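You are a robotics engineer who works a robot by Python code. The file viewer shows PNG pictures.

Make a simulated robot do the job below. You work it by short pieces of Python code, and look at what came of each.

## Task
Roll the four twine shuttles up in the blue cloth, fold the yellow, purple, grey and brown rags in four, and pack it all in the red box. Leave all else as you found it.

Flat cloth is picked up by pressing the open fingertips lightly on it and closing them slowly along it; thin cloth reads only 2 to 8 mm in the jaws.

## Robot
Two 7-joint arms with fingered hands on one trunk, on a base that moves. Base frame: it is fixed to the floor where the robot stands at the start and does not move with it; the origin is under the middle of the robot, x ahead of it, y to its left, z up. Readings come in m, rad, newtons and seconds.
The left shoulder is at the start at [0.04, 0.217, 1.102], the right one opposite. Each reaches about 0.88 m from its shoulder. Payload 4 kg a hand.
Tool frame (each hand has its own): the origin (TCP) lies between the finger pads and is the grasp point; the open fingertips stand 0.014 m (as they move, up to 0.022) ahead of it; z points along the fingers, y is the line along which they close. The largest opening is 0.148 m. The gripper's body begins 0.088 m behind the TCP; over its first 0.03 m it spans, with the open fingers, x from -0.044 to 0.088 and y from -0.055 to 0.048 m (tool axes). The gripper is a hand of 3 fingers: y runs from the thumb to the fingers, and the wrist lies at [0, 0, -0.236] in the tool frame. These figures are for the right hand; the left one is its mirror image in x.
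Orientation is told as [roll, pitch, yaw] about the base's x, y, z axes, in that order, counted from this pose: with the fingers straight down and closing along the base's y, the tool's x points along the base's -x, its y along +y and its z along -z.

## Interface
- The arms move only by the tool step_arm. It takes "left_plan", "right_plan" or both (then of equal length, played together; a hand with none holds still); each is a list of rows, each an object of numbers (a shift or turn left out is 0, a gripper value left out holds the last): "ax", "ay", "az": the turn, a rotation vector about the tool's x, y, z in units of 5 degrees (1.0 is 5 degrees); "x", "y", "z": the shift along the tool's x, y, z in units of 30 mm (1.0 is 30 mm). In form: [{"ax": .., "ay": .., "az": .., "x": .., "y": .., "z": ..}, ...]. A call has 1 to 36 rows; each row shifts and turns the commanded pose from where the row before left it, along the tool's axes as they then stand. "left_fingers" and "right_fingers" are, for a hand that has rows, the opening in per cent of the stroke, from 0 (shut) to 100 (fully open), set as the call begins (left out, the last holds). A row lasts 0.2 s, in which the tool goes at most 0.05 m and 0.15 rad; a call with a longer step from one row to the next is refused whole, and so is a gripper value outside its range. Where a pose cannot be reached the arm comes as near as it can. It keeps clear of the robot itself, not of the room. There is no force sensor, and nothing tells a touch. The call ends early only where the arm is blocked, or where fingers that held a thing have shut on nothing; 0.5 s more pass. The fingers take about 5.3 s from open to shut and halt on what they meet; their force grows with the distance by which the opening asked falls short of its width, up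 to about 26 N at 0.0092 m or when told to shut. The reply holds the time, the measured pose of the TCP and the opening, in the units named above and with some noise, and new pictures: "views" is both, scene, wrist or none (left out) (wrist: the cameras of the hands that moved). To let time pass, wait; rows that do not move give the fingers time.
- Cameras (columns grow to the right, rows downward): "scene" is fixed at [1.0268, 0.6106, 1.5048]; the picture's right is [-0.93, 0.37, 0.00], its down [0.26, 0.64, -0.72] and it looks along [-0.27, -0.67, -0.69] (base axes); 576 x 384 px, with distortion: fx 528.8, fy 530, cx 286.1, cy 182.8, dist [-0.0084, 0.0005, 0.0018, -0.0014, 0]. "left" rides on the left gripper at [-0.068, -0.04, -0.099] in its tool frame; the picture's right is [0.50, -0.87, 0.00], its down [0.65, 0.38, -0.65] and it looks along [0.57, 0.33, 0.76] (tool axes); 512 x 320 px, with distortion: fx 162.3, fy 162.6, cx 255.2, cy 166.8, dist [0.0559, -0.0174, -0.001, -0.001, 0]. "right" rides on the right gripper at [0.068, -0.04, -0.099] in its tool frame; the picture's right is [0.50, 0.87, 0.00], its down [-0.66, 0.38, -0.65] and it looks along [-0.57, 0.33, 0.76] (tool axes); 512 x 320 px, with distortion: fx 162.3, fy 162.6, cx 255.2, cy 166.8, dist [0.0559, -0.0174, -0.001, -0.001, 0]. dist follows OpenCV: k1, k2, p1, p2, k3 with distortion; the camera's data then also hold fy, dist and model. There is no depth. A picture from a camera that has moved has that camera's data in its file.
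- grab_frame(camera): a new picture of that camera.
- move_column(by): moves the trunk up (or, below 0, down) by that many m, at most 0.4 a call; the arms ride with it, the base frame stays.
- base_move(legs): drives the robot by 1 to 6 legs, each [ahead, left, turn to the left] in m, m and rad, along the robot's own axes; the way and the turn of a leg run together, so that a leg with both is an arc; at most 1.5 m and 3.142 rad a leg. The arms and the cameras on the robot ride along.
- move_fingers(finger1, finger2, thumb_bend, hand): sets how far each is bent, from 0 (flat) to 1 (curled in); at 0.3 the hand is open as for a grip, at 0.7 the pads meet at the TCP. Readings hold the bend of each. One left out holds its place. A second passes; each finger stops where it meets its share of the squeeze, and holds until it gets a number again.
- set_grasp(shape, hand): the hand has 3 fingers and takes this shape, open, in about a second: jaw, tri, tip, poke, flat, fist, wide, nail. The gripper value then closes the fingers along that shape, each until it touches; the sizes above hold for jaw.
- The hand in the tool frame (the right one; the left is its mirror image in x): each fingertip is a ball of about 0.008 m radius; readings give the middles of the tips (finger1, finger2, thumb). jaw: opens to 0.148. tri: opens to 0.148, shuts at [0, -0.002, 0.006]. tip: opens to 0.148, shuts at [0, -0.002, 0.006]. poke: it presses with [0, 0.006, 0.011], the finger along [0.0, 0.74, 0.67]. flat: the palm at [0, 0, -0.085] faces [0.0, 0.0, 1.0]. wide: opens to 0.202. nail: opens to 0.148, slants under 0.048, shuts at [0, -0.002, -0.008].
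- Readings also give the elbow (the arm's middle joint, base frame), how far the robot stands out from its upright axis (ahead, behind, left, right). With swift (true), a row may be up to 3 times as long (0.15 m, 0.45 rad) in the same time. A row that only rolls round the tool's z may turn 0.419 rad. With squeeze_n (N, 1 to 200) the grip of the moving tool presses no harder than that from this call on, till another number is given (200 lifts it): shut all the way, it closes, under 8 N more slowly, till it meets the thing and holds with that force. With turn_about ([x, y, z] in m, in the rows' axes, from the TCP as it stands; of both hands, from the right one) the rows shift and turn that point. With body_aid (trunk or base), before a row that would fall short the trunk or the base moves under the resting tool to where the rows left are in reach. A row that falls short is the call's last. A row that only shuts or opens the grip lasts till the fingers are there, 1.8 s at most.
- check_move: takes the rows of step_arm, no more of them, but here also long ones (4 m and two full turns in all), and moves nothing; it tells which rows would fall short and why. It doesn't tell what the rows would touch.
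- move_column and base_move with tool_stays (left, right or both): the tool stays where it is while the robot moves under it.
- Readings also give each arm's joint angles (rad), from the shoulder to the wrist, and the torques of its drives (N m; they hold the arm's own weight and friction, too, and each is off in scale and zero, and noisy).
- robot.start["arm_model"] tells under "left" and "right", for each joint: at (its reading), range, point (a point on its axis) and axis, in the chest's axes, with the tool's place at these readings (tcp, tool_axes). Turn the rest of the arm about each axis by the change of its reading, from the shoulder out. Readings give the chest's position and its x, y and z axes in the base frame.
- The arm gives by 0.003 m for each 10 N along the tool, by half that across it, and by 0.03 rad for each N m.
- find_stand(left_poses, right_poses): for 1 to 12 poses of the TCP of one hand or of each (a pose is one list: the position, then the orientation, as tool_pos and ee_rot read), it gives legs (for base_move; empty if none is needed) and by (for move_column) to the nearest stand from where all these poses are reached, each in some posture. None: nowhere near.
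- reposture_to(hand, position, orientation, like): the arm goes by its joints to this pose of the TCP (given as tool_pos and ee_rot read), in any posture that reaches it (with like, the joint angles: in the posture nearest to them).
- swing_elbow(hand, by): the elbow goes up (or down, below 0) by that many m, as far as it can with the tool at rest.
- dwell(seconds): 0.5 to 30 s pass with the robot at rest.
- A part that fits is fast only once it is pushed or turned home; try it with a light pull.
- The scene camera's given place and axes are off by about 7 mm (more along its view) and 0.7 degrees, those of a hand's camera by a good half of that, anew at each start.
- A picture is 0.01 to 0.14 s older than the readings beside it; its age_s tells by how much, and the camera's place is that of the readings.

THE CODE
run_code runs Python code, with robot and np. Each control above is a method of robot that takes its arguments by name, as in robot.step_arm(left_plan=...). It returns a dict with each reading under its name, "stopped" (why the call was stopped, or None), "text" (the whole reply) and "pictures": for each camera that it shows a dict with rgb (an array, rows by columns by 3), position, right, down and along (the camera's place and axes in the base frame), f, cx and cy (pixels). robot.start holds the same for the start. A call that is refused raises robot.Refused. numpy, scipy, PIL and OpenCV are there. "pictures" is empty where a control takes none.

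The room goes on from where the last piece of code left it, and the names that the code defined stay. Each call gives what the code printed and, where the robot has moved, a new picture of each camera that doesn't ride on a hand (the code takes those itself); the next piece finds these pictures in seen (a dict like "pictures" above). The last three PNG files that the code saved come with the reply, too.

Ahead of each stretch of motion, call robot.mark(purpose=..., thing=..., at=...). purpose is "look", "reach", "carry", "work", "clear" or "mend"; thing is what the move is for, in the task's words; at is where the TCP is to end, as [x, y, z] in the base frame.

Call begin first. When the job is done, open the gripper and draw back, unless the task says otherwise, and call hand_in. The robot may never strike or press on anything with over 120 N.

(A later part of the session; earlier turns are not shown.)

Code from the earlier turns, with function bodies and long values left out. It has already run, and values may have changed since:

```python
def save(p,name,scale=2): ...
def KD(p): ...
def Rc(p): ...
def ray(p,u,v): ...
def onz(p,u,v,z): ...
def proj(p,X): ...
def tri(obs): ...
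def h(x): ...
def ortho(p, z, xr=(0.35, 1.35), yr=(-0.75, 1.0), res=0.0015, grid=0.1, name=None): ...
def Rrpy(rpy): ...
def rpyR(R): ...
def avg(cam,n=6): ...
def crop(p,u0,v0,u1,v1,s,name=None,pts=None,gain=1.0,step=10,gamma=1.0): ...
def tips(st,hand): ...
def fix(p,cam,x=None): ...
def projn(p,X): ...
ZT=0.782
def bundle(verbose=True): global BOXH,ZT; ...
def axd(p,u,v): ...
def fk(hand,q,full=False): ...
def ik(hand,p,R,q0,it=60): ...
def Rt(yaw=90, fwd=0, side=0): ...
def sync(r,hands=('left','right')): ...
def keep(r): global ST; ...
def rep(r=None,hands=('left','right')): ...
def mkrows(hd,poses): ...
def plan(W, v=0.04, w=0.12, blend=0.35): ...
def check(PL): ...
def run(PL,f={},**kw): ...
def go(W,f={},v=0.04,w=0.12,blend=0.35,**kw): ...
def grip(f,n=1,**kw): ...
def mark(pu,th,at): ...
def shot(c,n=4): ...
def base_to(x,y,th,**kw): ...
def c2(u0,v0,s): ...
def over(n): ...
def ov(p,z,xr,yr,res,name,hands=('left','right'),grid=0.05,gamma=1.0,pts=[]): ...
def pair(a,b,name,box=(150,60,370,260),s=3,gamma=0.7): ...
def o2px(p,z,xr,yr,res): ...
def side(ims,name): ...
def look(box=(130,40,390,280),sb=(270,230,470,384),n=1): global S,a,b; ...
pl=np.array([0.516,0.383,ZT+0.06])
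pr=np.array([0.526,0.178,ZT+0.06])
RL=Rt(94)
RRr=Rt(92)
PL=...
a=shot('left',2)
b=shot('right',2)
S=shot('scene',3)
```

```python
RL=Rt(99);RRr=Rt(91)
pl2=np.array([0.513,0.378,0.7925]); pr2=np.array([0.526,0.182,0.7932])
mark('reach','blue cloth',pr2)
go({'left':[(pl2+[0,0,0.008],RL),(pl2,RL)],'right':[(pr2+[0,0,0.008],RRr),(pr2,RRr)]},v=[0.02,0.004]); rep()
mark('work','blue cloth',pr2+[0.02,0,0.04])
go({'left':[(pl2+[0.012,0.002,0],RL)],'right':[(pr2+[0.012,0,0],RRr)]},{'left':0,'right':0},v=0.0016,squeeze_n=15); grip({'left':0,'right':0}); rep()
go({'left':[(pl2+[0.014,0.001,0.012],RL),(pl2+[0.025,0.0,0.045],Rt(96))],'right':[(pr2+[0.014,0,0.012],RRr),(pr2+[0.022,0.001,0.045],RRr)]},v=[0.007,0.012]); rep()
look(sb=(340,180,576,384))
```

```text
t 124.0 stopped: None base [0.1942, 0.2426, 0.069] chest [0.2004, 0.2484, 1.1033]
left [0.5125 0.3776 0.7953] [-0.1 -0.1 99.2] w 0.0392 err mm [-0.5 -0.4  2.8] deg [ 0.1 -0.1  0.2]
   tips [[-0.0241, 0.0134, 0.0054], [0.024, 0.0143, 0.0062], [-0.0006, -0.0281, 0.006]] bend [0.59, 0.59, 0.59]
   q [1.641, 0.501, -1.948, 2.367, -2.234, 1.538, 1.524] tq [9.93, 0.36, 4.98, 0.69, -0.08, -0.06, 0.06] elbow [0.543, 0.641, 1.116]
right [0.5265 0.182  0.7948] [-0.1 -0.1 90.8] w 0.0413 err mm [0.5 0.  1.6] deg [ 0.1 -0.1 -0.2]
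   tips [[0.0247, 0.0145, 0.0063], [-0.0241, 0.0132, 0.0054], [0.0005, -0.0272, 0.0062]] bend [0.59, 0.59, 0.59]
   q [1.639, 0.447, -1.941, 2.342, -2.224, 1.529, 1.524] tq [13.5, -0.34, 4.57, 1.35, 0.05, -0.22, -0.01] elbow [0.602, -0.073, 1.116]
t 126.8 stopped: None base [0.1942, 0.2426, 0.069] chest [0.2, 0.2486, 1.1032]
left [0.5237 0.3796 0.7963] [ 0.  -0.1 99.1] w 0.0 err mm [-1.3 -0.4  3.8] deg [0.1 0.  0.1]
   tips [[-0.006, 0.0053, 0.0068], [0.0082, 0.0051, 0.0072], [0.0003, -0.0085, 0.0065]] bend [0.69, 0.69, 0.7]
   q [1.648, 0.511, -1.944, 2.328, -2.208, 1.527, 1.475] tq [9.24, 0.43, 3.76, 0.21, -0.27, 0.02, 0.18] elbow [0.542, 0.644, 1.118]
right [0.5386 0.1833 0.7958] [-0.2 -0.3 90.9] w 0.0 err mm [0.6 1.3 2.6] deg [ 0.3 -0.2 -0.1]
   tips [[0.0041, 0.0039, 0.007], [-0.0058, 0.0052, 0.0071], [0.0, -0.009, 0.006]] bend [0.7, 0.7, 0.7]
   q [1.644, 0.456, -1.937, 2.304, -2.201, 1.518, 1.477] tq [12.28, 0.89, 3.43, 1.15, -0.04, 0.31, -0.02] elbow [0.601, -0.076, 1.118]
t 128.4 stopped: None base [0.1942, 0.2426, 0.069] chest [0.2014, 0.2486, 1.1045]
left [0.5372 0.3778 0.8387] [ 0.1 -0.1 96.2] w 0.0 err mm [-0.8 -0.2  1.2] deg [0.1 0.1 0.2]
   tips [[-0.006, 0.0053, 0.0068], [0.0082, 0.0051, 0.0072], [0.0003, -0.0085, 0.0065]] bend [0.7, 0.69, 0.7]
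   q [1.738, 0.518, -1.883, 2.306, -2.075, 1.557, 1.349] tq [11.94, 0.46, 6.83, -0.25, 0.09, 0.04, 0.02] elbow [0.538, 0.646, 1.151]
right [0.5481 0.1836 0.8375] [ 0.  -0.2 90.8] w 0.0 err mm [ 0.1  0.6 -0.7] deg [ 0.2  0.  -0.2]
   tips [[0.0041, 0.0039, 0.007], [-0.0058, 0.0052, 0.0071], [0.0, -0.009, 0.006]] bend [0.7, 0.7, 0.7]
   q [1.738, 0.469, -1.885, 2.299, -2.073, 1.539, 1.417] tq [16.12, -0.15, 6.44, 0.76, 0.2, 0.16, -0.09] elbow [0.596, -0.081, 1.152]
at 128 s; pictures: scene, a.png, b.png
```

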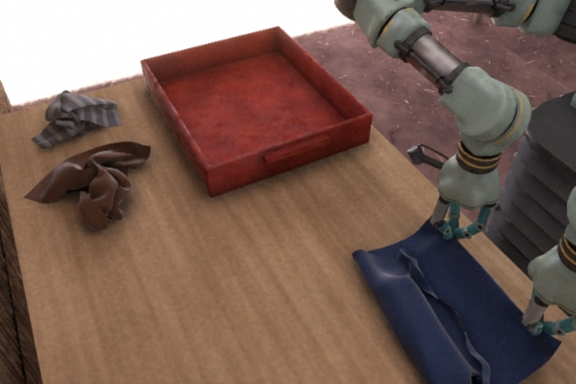

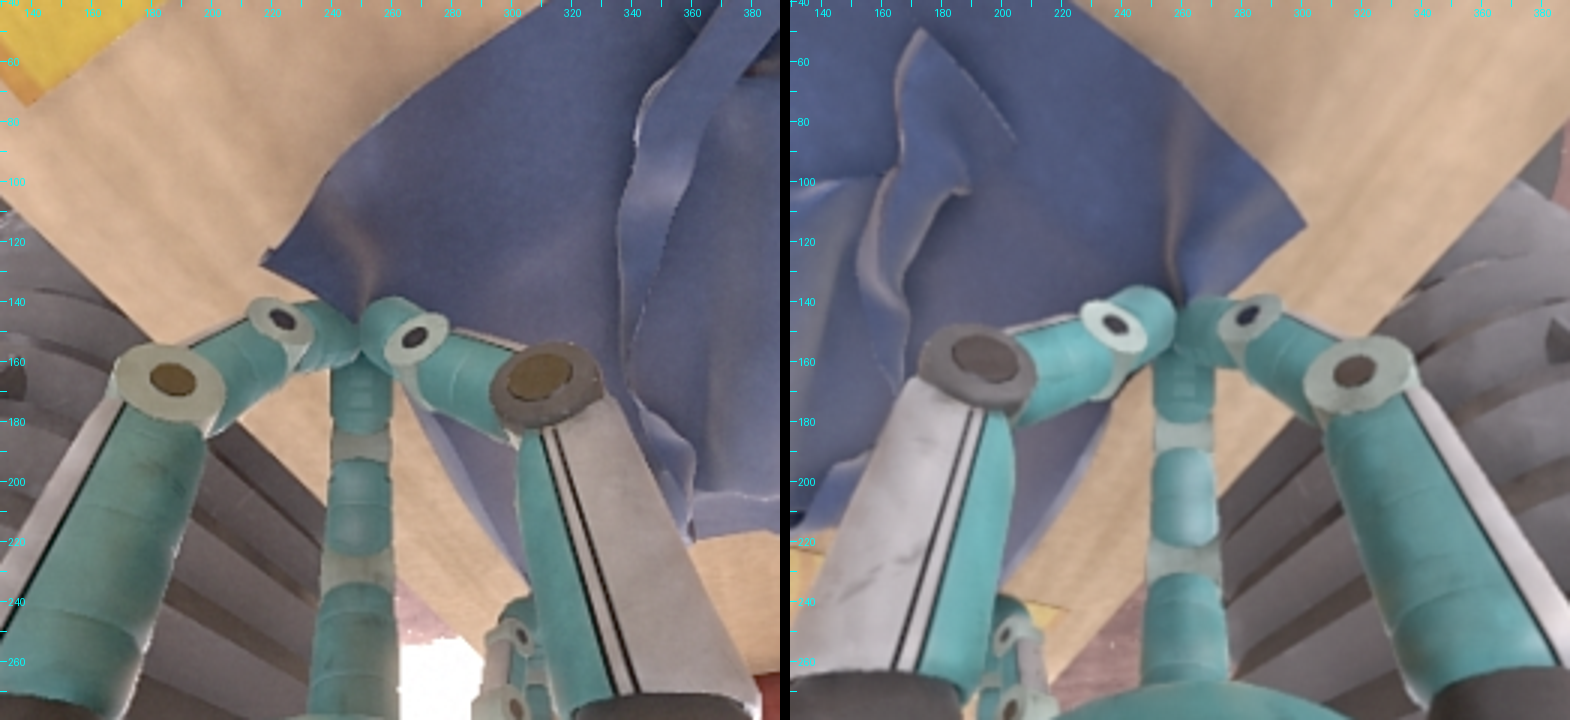

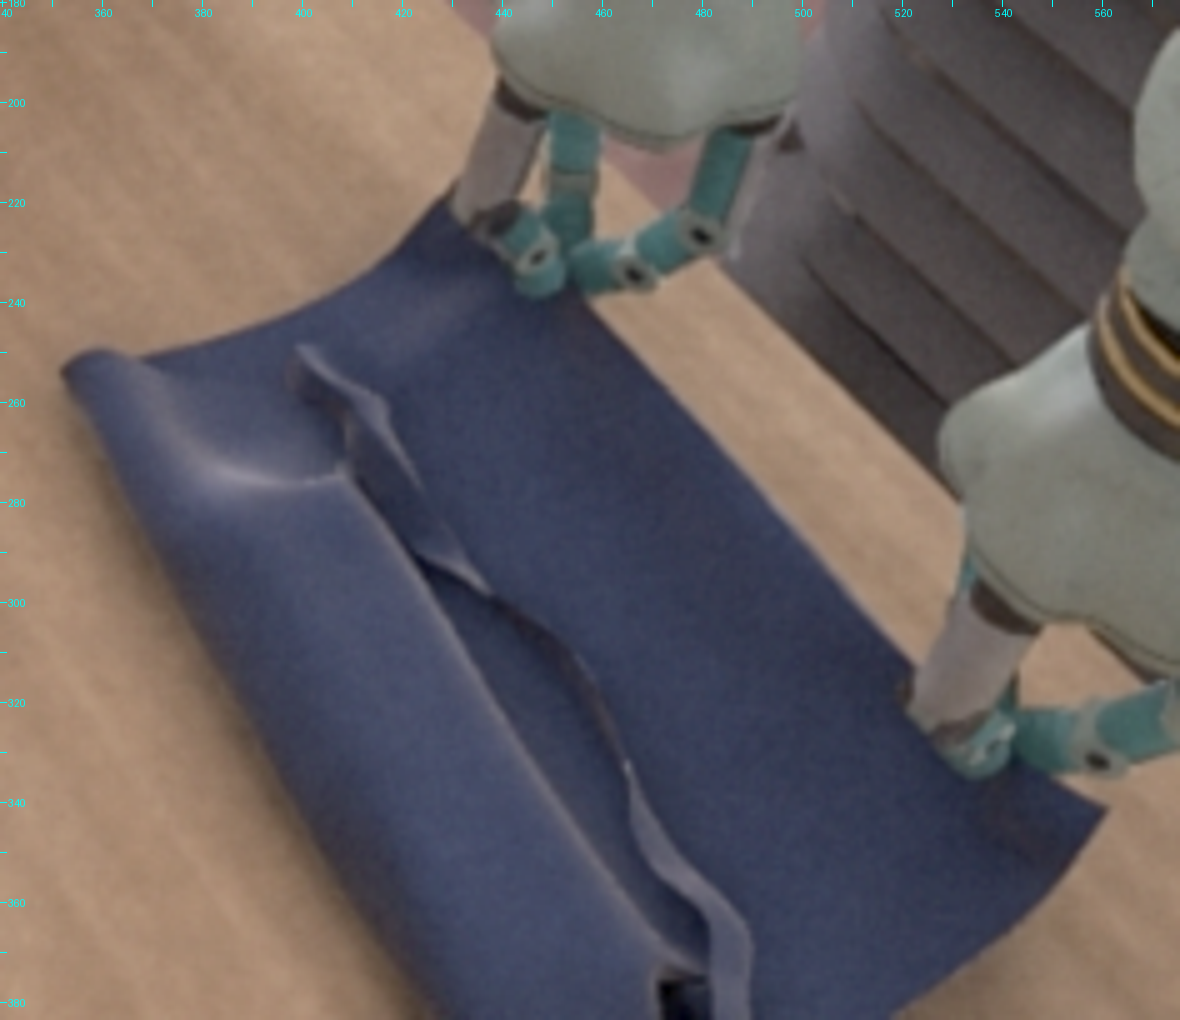

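```python
def two(pts,yl,yr,dxl=0,yawl=90,yawr=90):
    return {'left':[([x+dxl,yl,z],Rt(yawl,t)) for x,z,t in pts],'right':[([x,yr,z],Rt(yawr,t)) for x,z,t in pts]}
mark('work','blue cloth',[0.74,0.184,0.87])
W=two([(0.58,0.888,0),(0.625,0.914,0),(0.67,0.918,-3),(0.712,0.906,-7),(0.745,0.872,-12)],0.378,0.184,-0.006,93,91)
PL=plan(W,v=0.016); check(PL); run(PL); rep()
look(sb=(300,180,536,384))
```

```text
16 rows: every row is in reach
left fingertips at the last pose, as now bent (base frame): [[0.732, 0.383, 0.867], [0.732, 0.369, 0.867], [0.745, 0.378, 0.864]]
right fingertips at the last pose, as now bent (base frame): [[0.739, 0.18, 0.866], [0.738, 0.19, 0.866], [0.753, 0.184, 0.864]]
t 132.2 stopped: None base [0.1942, 0.2426, 0.069] chest [0.2025, 0.2484, 1.1041]
left [0.7384 0.3777 0.8731] [11.9 -0.6 92.8] w 0.0 err mm [-0.6 -0.3  1.1] deg [-0.  -0.1 -0.1]
   tips [[-0.0058, 0.0046, 0.0058], [0.0082, 0.0051, 0.0072], [0.0003, -0.0085, 0.0065]] bend [0.7, 0.69, 0.7]
   q [1.766, 0.246, -1.958, 1.197, -1.669, 1.78, 0.279] tq [15.56, 0.46, 6.77, -1.67, -0.03, 0.0, 0.2] elbow [0.572, 0.554, 1.164]
right [0.7455 0.1832 0.8714] [11.6 -0.2 90.9] w 0.0 err mm [ 0.5 -0.8 -0.6] deg [ 0.  -0.4 -0.1]
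   tips [[0.0041, 0.0039, 0.007], [-0.0058, 0.0052, 0.0071], [0.0, -0.009, 0.006]] bend [0.7, 0.7, 0.7]
   q [1.761, 0.311, -1.934, 1.272, -1.679, 1.751, 0.384] tq [20.23, -0.11, 6.34, -0.66, 0.28, 0.28, -0.05] elbow [0.609, -0.025, 1.162]
at 134 s; pictures: scene, a.png, b.png
```

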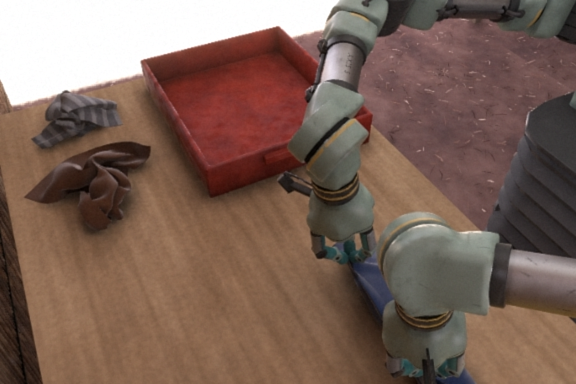

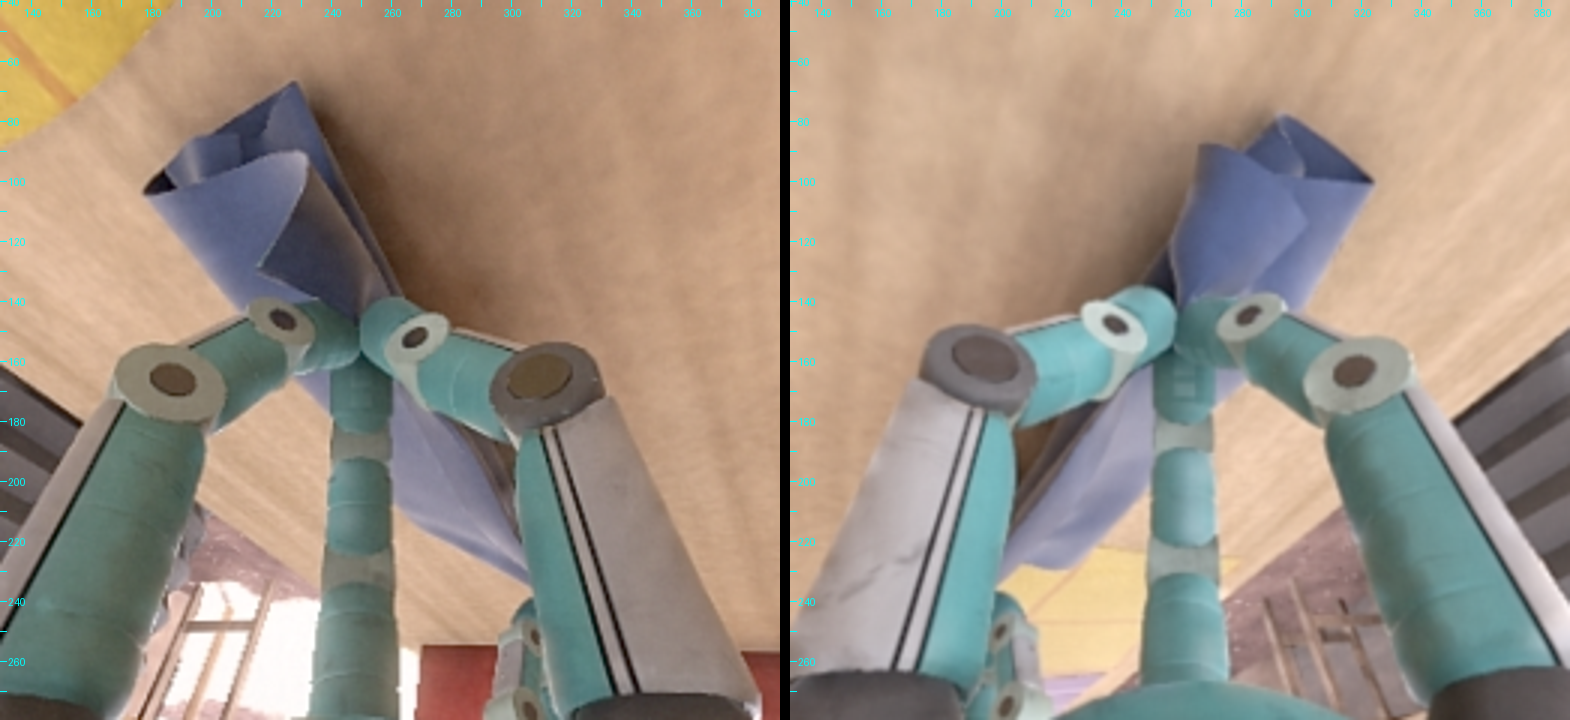

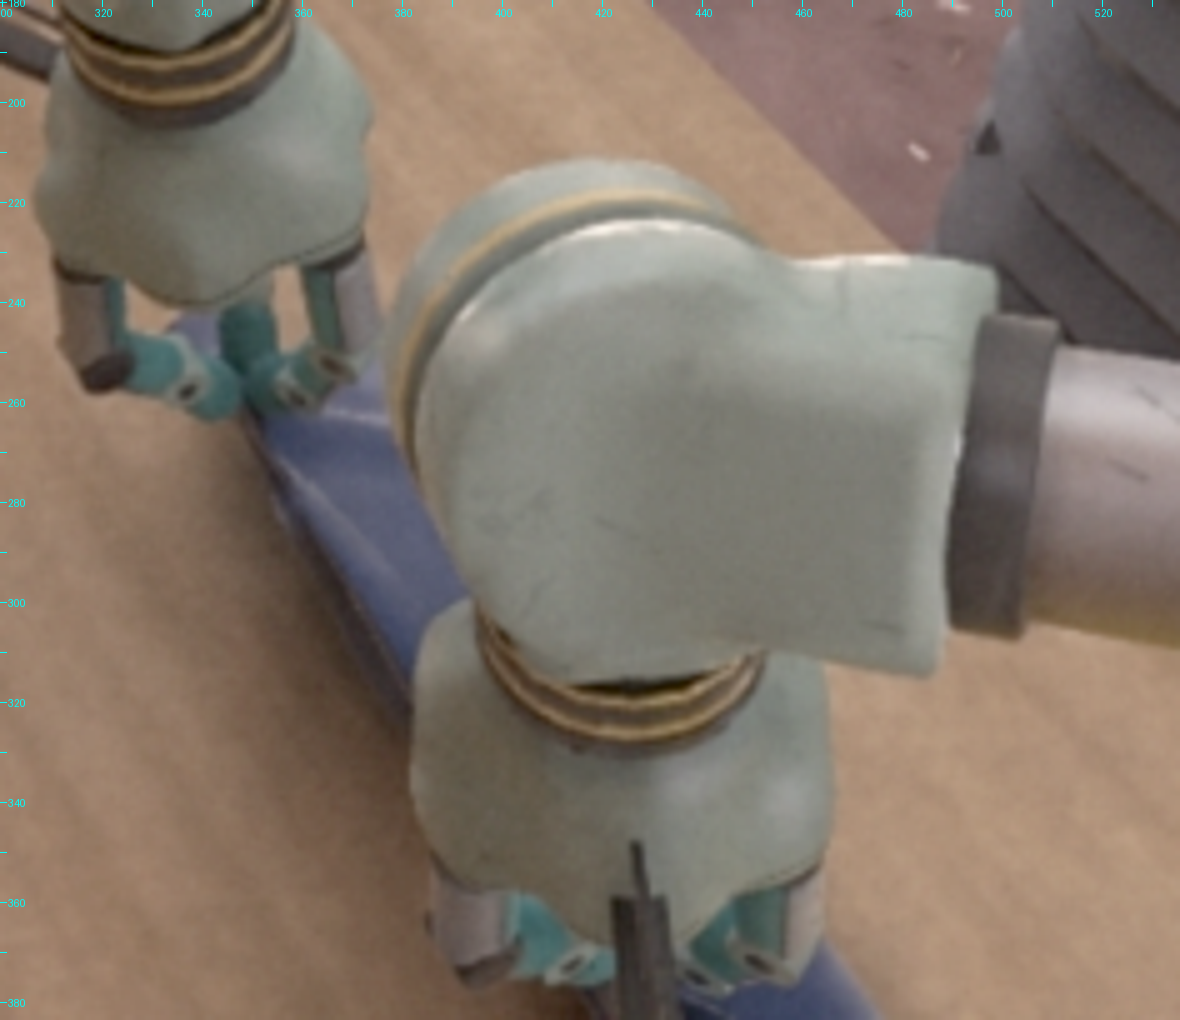

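```python
def pp_(x,y,box=(130,40,390,280),s=3):
    w=(box[2]-box[0])*s+10
    if x>=w: return b,box[0]+(x-w)/s-0.5,box[1]+y/s-0.5
    return a,box[0]+x/s-0.5,box[1]+y/s-0.5
for xy in [(143,190),(297,82),(1374,182),(1283,115),(400,295),(520,530),(1015,495),(400,505),(1130,520)]: print(xy,onz(*pp_(*xy),ZT+0.01))
```

```text
(143, 190) [0.6407 0.4247 0.7894]
(297, 82) [0.7223 0.4303 0.7894]
(1374, 182) [0.6653 0.1342 0.7894]
(1283, 115) [0.7152 0.1332 0.7894]
(400, 295) [0.7189 0.3436 0.7894]
(520, 530) [0.7141 0.1397 0.7894]
(1015, 495) [0.7228 0.3835 0.7894]
(400, 505) [0.6428 0.1823 0.7894]
(1130, 520) [0.6343 0.3965 0.7894]
at 134 s; pictures: none, as the robot has not moved
```

```python
mark('work','blue cloth',[0.75,0.184,0.803])
W=two([(0.76,0.845,-18),(0.762,0.82,-22),(0.752,0.802,-22)],0.378,0.184,-0.002,91,91)
PL=plan(W,v=0.009); check(PL); run(PL)
a=shot('left',1);b=shot('right',1); pair(a,b,'c.png',box=(130,40,390,280),s=3)
mark('clear','blue cloth',[0.78,0.184,0.85])
grip({'left':14,'right':14}); rep()
look(sb=(300,180,536,384))
```

```text
9 rows: every row is in reach
left fingertips at the last pose, as now bent (base frame): [[0.742, 0.384, 0.799], [0.742, 0.37, 0.798], [0.754, 0.378, 0.793]]
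right fingertips at the last pose, as now bent (base frame): [[0.745, 0.18, 0.797], [0.744, 0.19, 0.797], [0.759, 0.184, 0.793]]
t 138.8 stopped: None base [0.1942, 0.2426, 0.069] chest [0.2031, 0.2484, 1.104]
left [0.7494 0.3779 0.8028] [22.  -0.7 91. ] w 0.0213 err mm [-0.6 -0.1  0.8] deg [0.3 0.  0.1]
   tips [[-0.0158, 0.0089, 0.0059], [0.0158, 0.0089, 0.0061], [0.0003, -0.0184, 0.0062]] bend [0.64, 0.64, 0.65]
   q [1.593, 0.063, -2.066, 0.737, -1.623, 1.946, -0.105] tq [16.3, 0.06, 4.65, -1.99, 0.1, 0.17, 0.06] elbow [0.587, 0.49, 1.099]
right [0.752  0.1839 0.8017] [21.8 -0.7 90.9] w 0.0217 err mm [ 0.  -0.1 -0.3] deg [ 0.3 -0.2 -0.1]
   tips [[0.016, 0.01, 0.0056], [-0.0164, 0.0094, 0.0058], [0.0, -0.0196, 0.0056]] bend [0.64, 0.64, 0.64]
   q [1.599, 0.18, -2.002, 0.908, -1.614, 1.864, 0.091] tq [21.59, 0.16, 5.63, -0.53, 0.33, 0.28, 0.02] elbow [0.618, 0.023, 1.102]
at 139 s; pictures: scene, c.png, a.png, b.png
```

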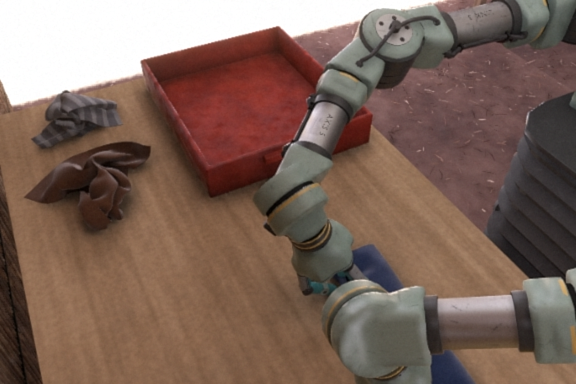

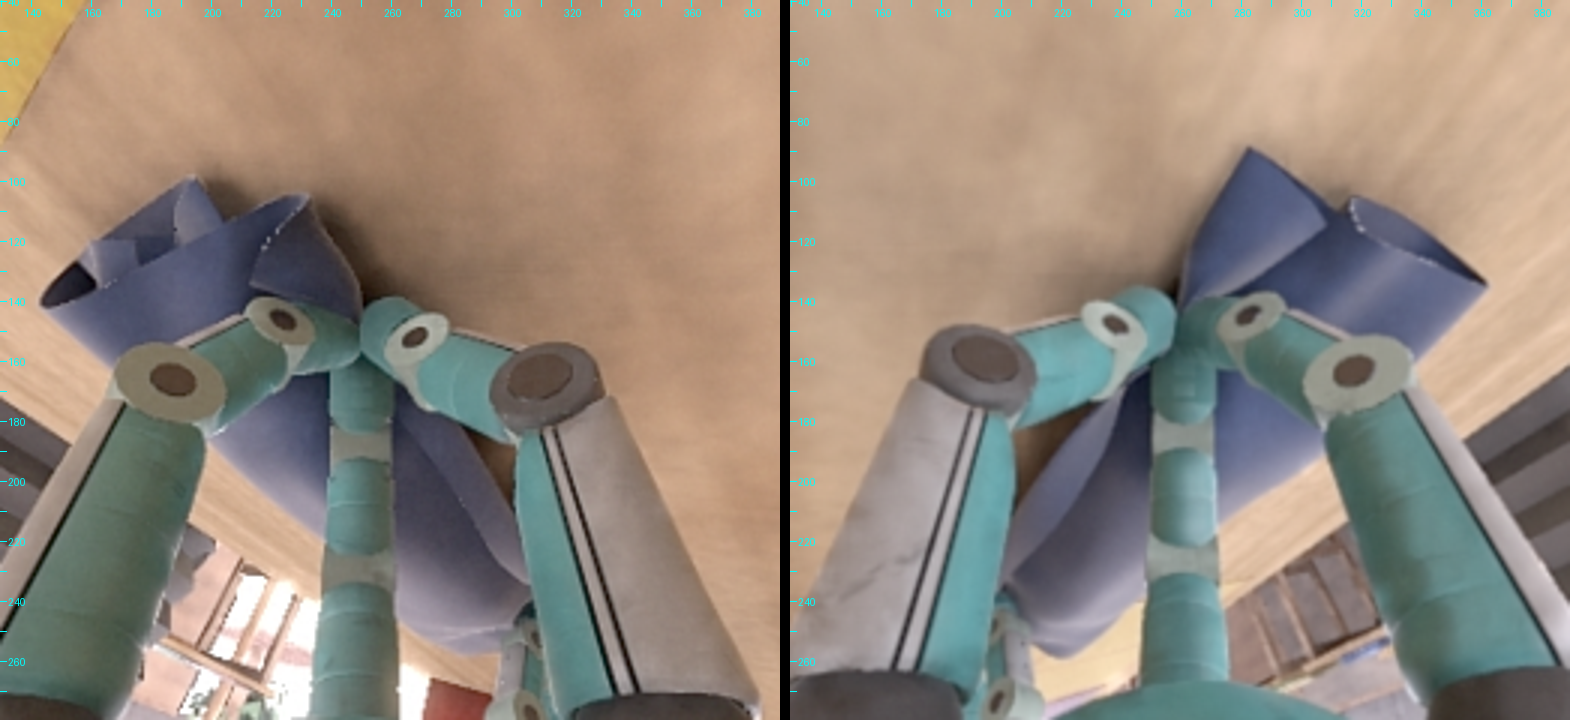

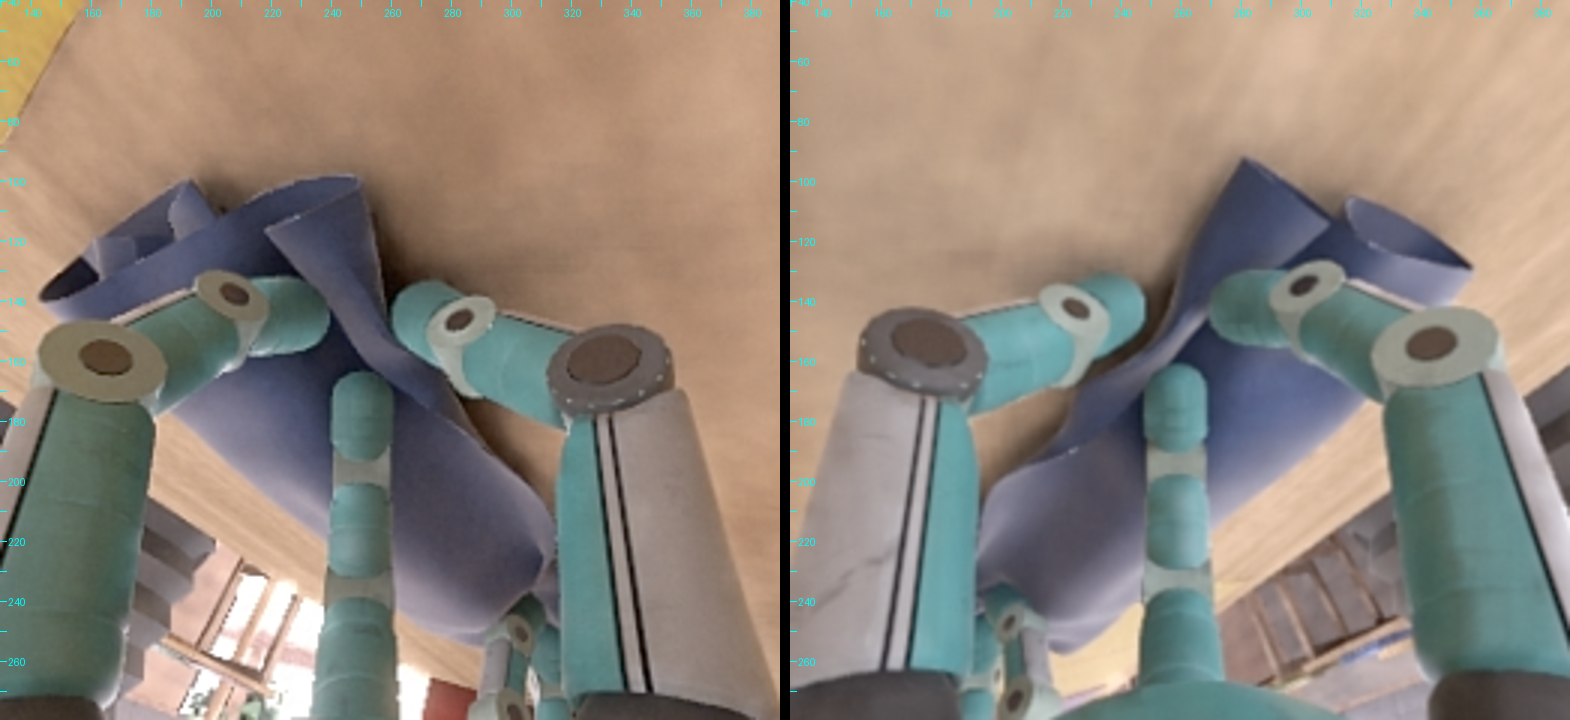

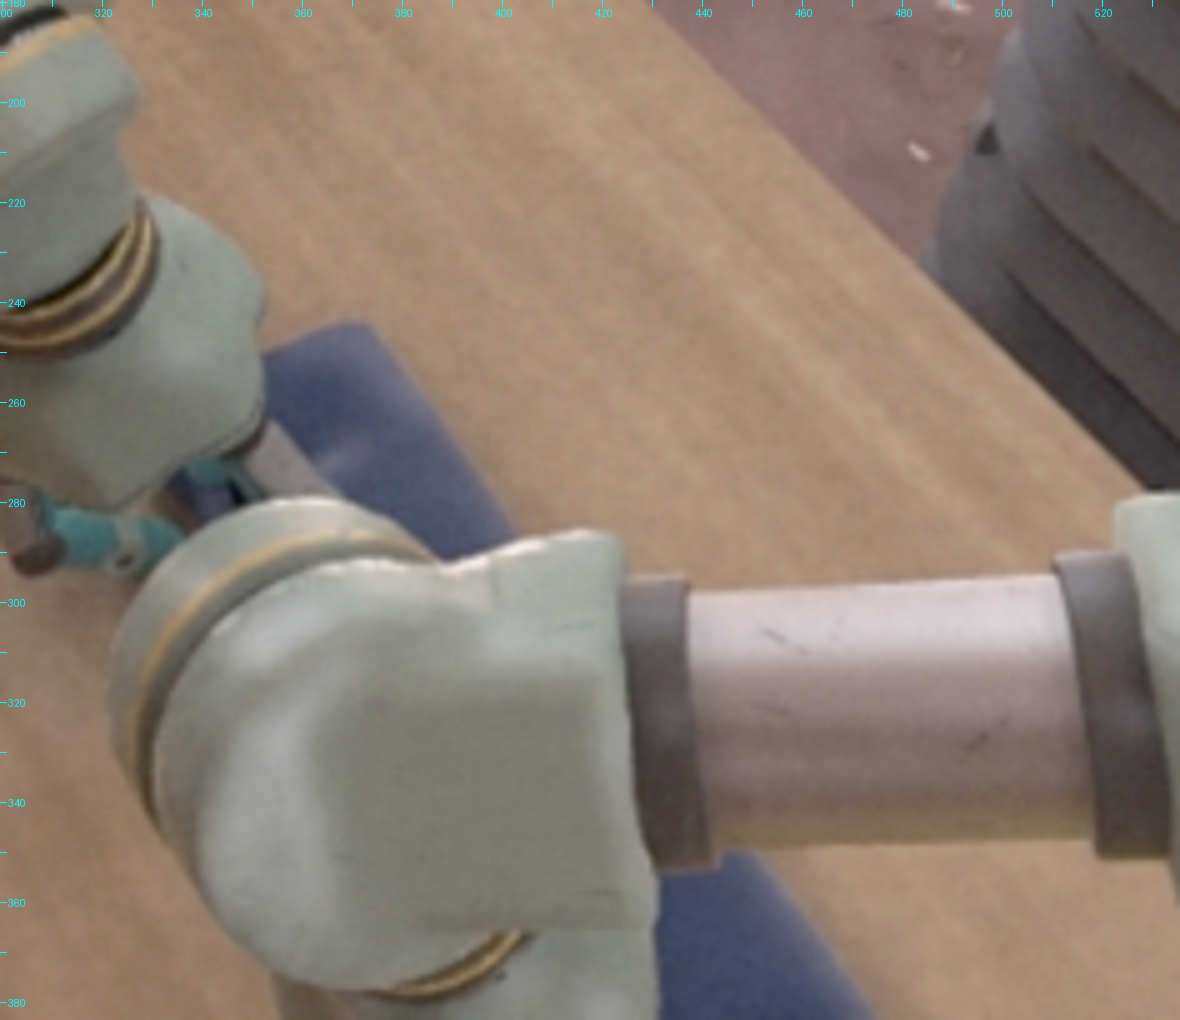

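```python
mark('clear','blue cloth',[0.74,0.20,0.90])
PL=plan({'left':[([0.768,0.39,0.80],Rt(91,-14)),([0.80,0.398,0.803],Rt(91,-3)),([0.80,0.41,0.85],Rt(91,0)),([0.74,0.47,0.92],Rt(93,5))],
 'right':[([0.77,0.172,0.80],Rt(91,-14)),([0.802,0.164,0.803],Rt(91,-3)),([0.80,0.165,0.85],Rt(91,0)),([0.72,0.19,0.91],Rt(91,8))]},v=[0.01,0.012,0.025,0.035]); check(PL); run(PL); rep()
a=shot('left',2);b=shot('right',2);S=shot('scene',3)
pair(a,b,'a.png',box=(130,20,390,260),s=3); crop(S,280,200,516,384,5,'b.png',gamma=0.6)
ov(S,ZT+0.012,(0.6,0.82),(0.1,0.45),0.0003,'c.png',gamma=0.6,hands=[])
```

```text
11 rows: every row is in reach
left fingertips at the last pose, as now bent (base frame): [[0.73, 0.485, 0.914], [0.732, 0.453, 0.914], [0.758, 0.471, 0.916]]
right fingertips at the last pose, as now bent (base frame): [[0.711, 0.174, 0.902], [0.712, 0.206, 0.902], [0.74, 0.19, 0.906]]
t 142.4 stopped: None base [0.1942, 0.2426, 0.069] chest [0.2023, 0.2489, 1.1044]
left [0.7382 0.4701 0.9211] [-5.   0.1 93. ] w 0.0213 err mm [-1.8  0.1  1.1] deg [0.1 0.  0. ]
   tips [[-0.0158, 0.0089, 0.0059], [0.0158, 0.0089, 0.0061], [0.0003, -0.0184, 0.0062]] bend [0.64, 0.64, 0.65]
   q [1.918, 0.571, -1.955, 1.607, -1.822, 1.574, 0.485] tq [14.67, -0.6, 7.89, -2.04, 0.0, 0.02, 0.03] elbow [0.515, 0.662, 1.204]
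right [0.7201 0.1905 0.9099] [-7.9  0.2 91. ] w 0.0217 err mm [ 0.1  0.5 -0.1] deg [-0.1  0.1 -0. ]
   tips [[0.016, 0.0092, 0.006], [-0.0159, 0.0105, 0.0056], [0.0, -0.0196, 0.0056]] bend [0.64, 0.64, 0.64]
   q [1.901, 0.426, -1.913, 1.77, -1.902, 1.536, 0.899] tq [18.59, -0.32, 7.03, -0.71, 0.04, 0.06, -0.06] elbow [0.589, -0.066, 1.207]
at 142 s; pictures: scene, a.png, b.png, c.png
```

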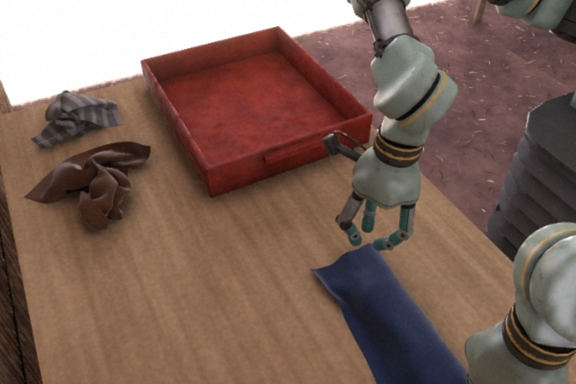

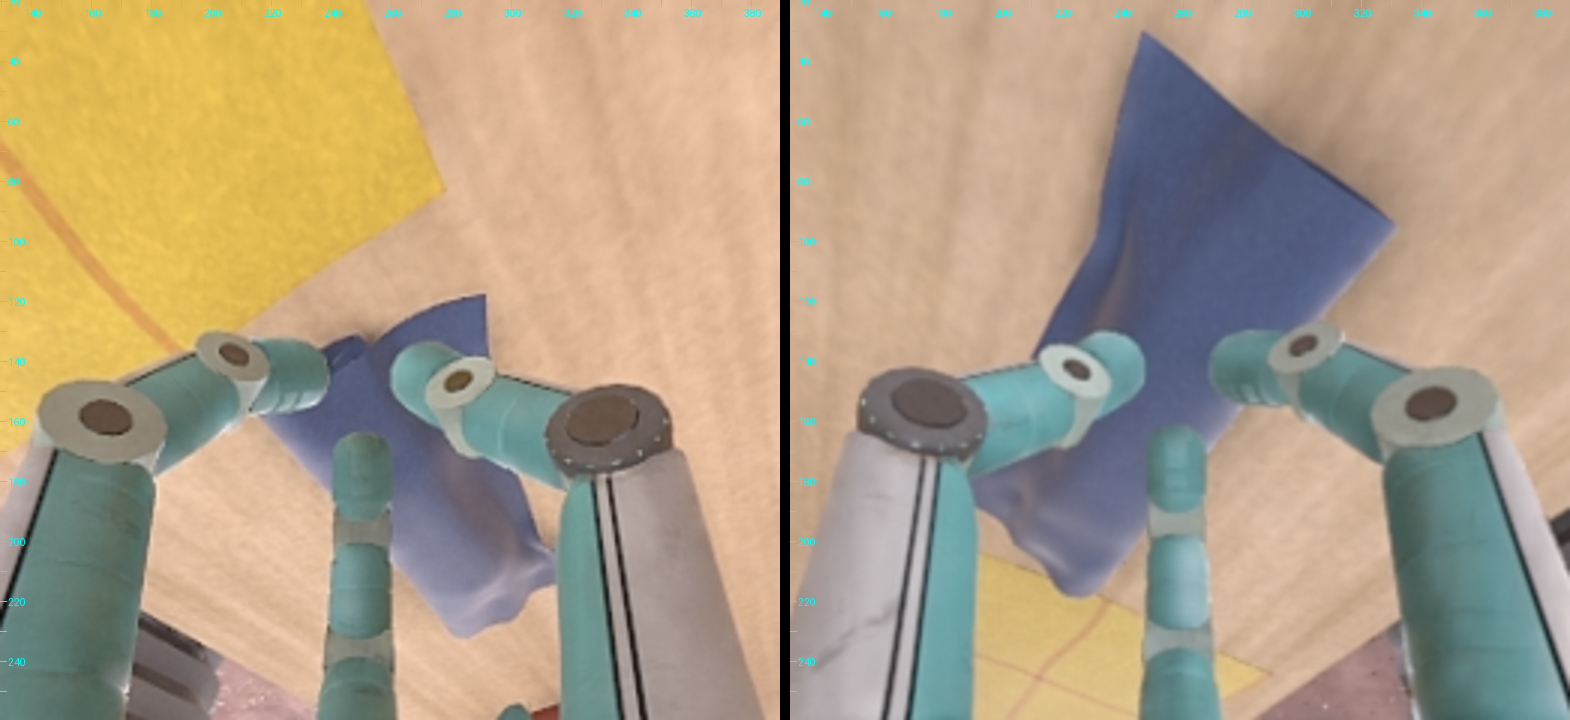

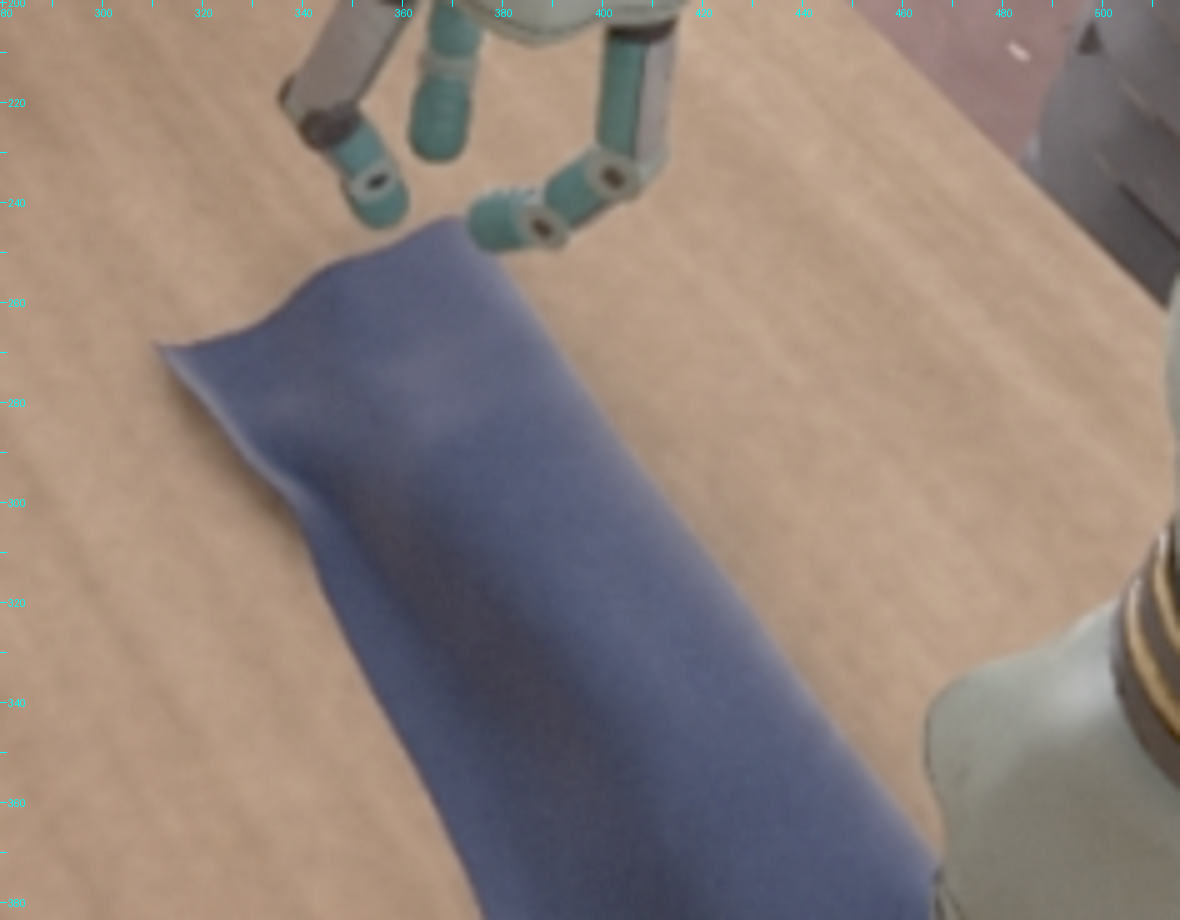

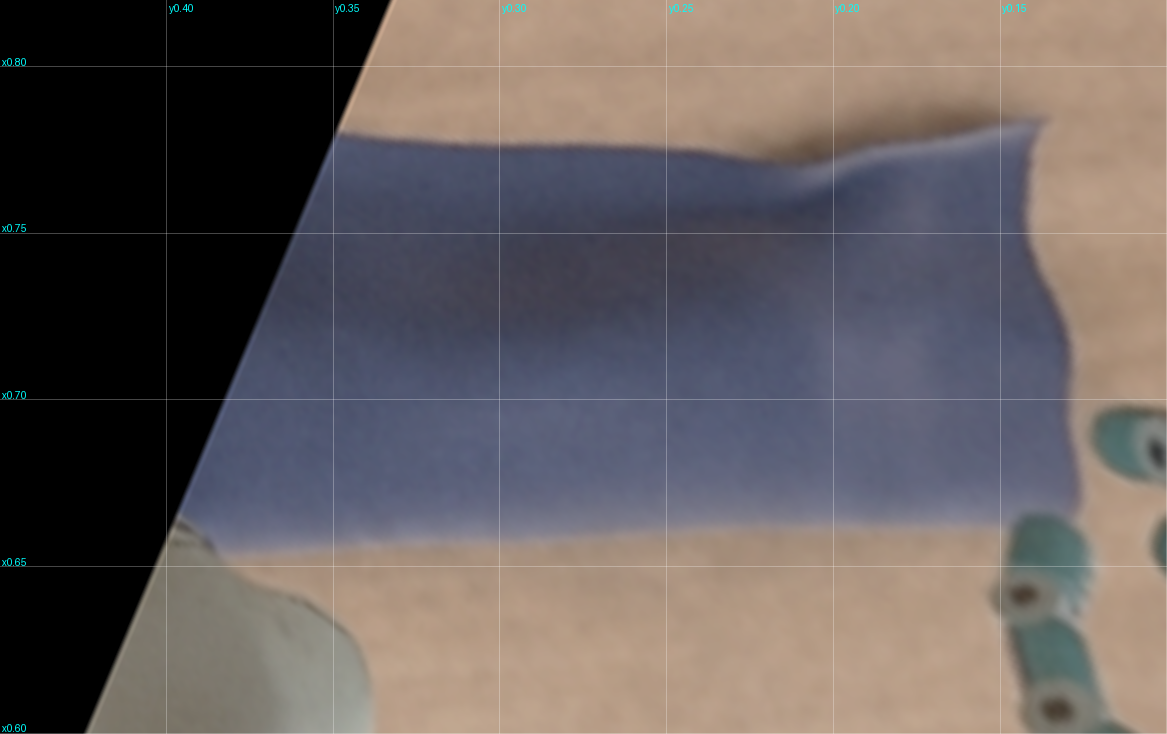

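```python
Rg=Rt(92); cg=np.array([0.696,0.295,0]); pg=cg+Rg[:,1]*0.016; pg[2]=ZT+0.019
mark('reach','blue cloth roll',pg)
PL=plan({'left':[(pg+[0,0.04,0.10],Rg),(pg+[0,0,0.06],Rg)],'right':[([0.68,0.05,0.93],Rt(91,5)),([0.66,0.02,0.94],Rt(91,5))]},v=[0.016,0.012]); check(PL)
run(PL,{'left':92,'right':27}); grip({'left':92}); rep()
a=shot('left',2);S=shot('scene',2)
ov(a,ZT+0.015,(0.6,0.82),(0.1,0.5),0.0004,'a.png',gamma=0.6,hands=['left']); save(a,'b.png')
```

```text
15 rows: every row is in reach
left fingertips at the last pose, as now bent (base frame): [[0.67, 0.31, 0.853], [0.671, 0.278, 0.853], [0.697, 0.295, 0.853]]
right fingertips at the last pose, as now bent (base frame): [[0.652, 0.004, 0.932], [0.65, 0.036, 0.932], [0.679, 0.02, 0.935]]
t 146.9 stopped: None base [0.1942, 0.2426, 0.069] chest [0.2018, 0.2472, 1.1044]
left [0.6791 0.2941 0.8589] [ 0.   0.  92.1] w 0.1351 err mm [-0.9 -0.3  0.5] deg [0.  0.  0.1]
   tips [[-0.0659, 0.0382, 0.0066], [0.0653, 0.0378, 0.0059], [-0.0005, -0.0759, 0.0061]] bend [0.33, 0.33, 0.34]
   q [1.766, 0.227, -1.876, 1.653, -1.854, 1.545, 0.885] tq [14.49, 0.94, 7.21, -1.46, -0.04, -0.01, 0.13] elbow [0.574, 0.546, 1.167]
right [0.6602 0.0197 0.9388] [-5.  0. 91.] w 0.0406 err mm [ 0.2 -0.3 -1.2] deg [ 0.1  0.  -0. ]
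   tips [[0.0246, 0.014, 0.0063], [-0.0241, 0.0136, 0.0056], [0.0013, -0.0276, 0.006]] bend [0.59, 0.59, 0.59]
   q [2.073, 0.902, -2.0, 2.063, -1.89, 1.642, 0.649] tq [14.06, -3.03, 6.64, -0.36, 0.02, -0.05, -0.01] elbow [0.494, -0.218, 1.214]
at 147 s; pictures: scene, a.png, b.png
```

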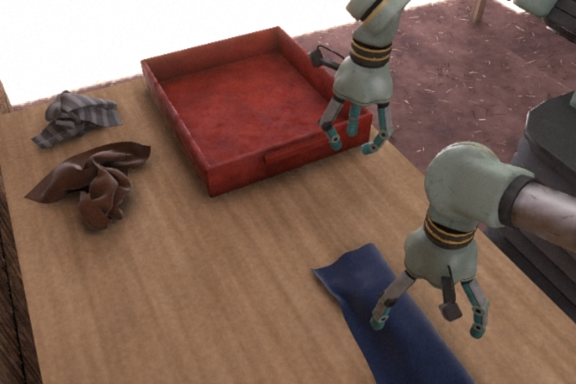

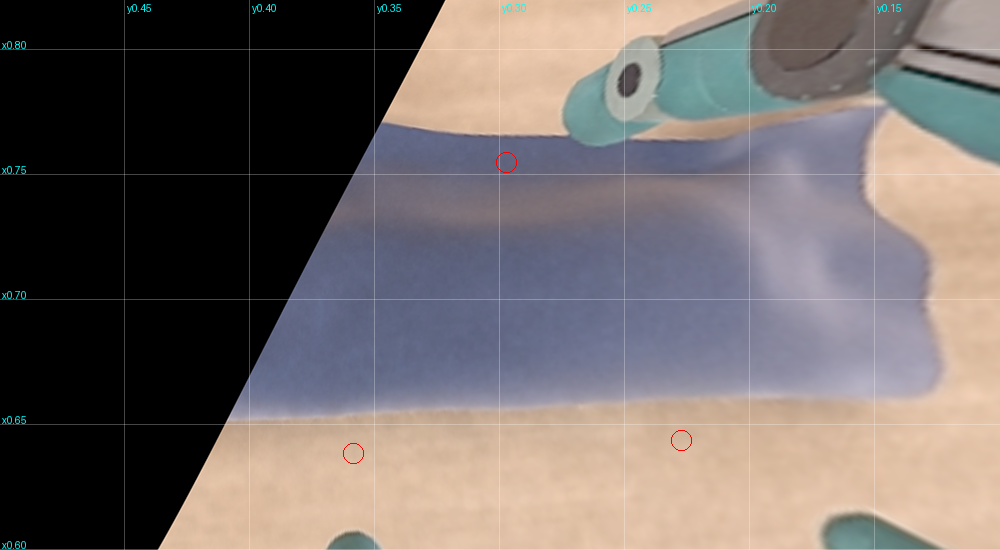

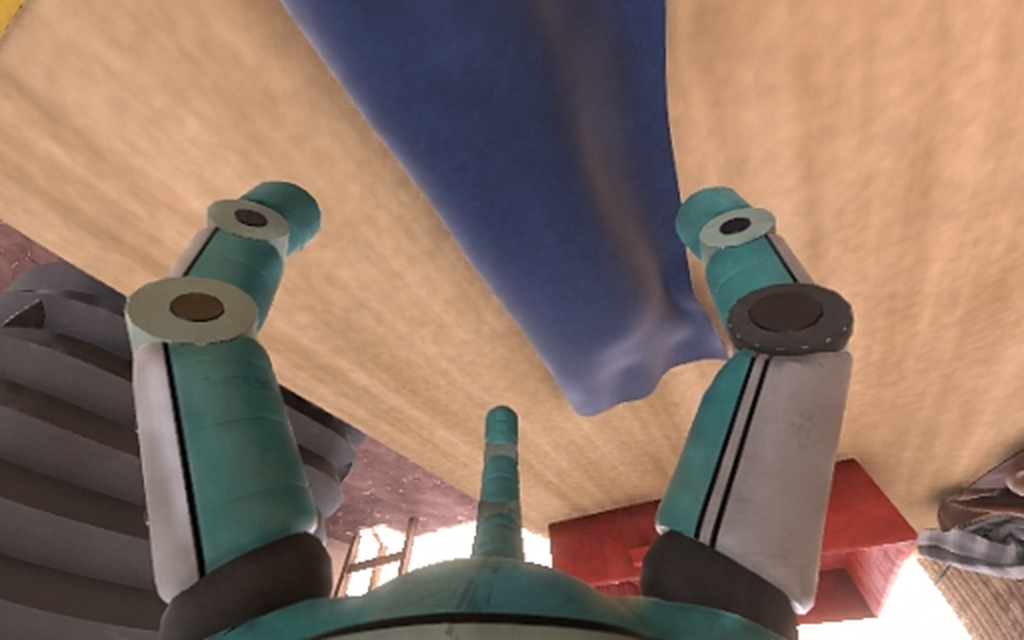

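```python
pg[0]+=0.002
go({'left':[(pg+[0,0,0.012],Rg),(pg,Rg)]},v=[0.02,0.008])
grip({'left':0},squeeze_n=8); rep(hands=['left'])
a=shot('left',1);S=shot('scene',1); save(a,'a.png'); crop(S,280,200,516,384,5,'b.png',gamma=0.6)
```

```text
t 152.8 stopped: None base [0.1942, 0.2426, 0.069] chest [0.2017, 0.2471, 1.1044]
left [0.681  0.2943 0.7996] [-0.2  0.  92.1] w 0.0592 err mm [-1.  -0.1  1.2] deg [ 0.  -0.2  0.1]
   tips [[-0.0228, 0.0158, 0.0043], [0.0217, 0.0163, 0.0043], [0.0007, -0.0451, 0.0063]] bend [0.6, 0.6, 0.5]
   q [1.658, 0.213, -1.92, 1.623, -1.929, 1.466, 0.929] tq [13.36, 0.35, 6.8, -0.52, 0.02, 0.01, 0.1] elbow [0.579, 0.542, 1.127]
at 153 s; pictures: scene, a.png, b.png
```

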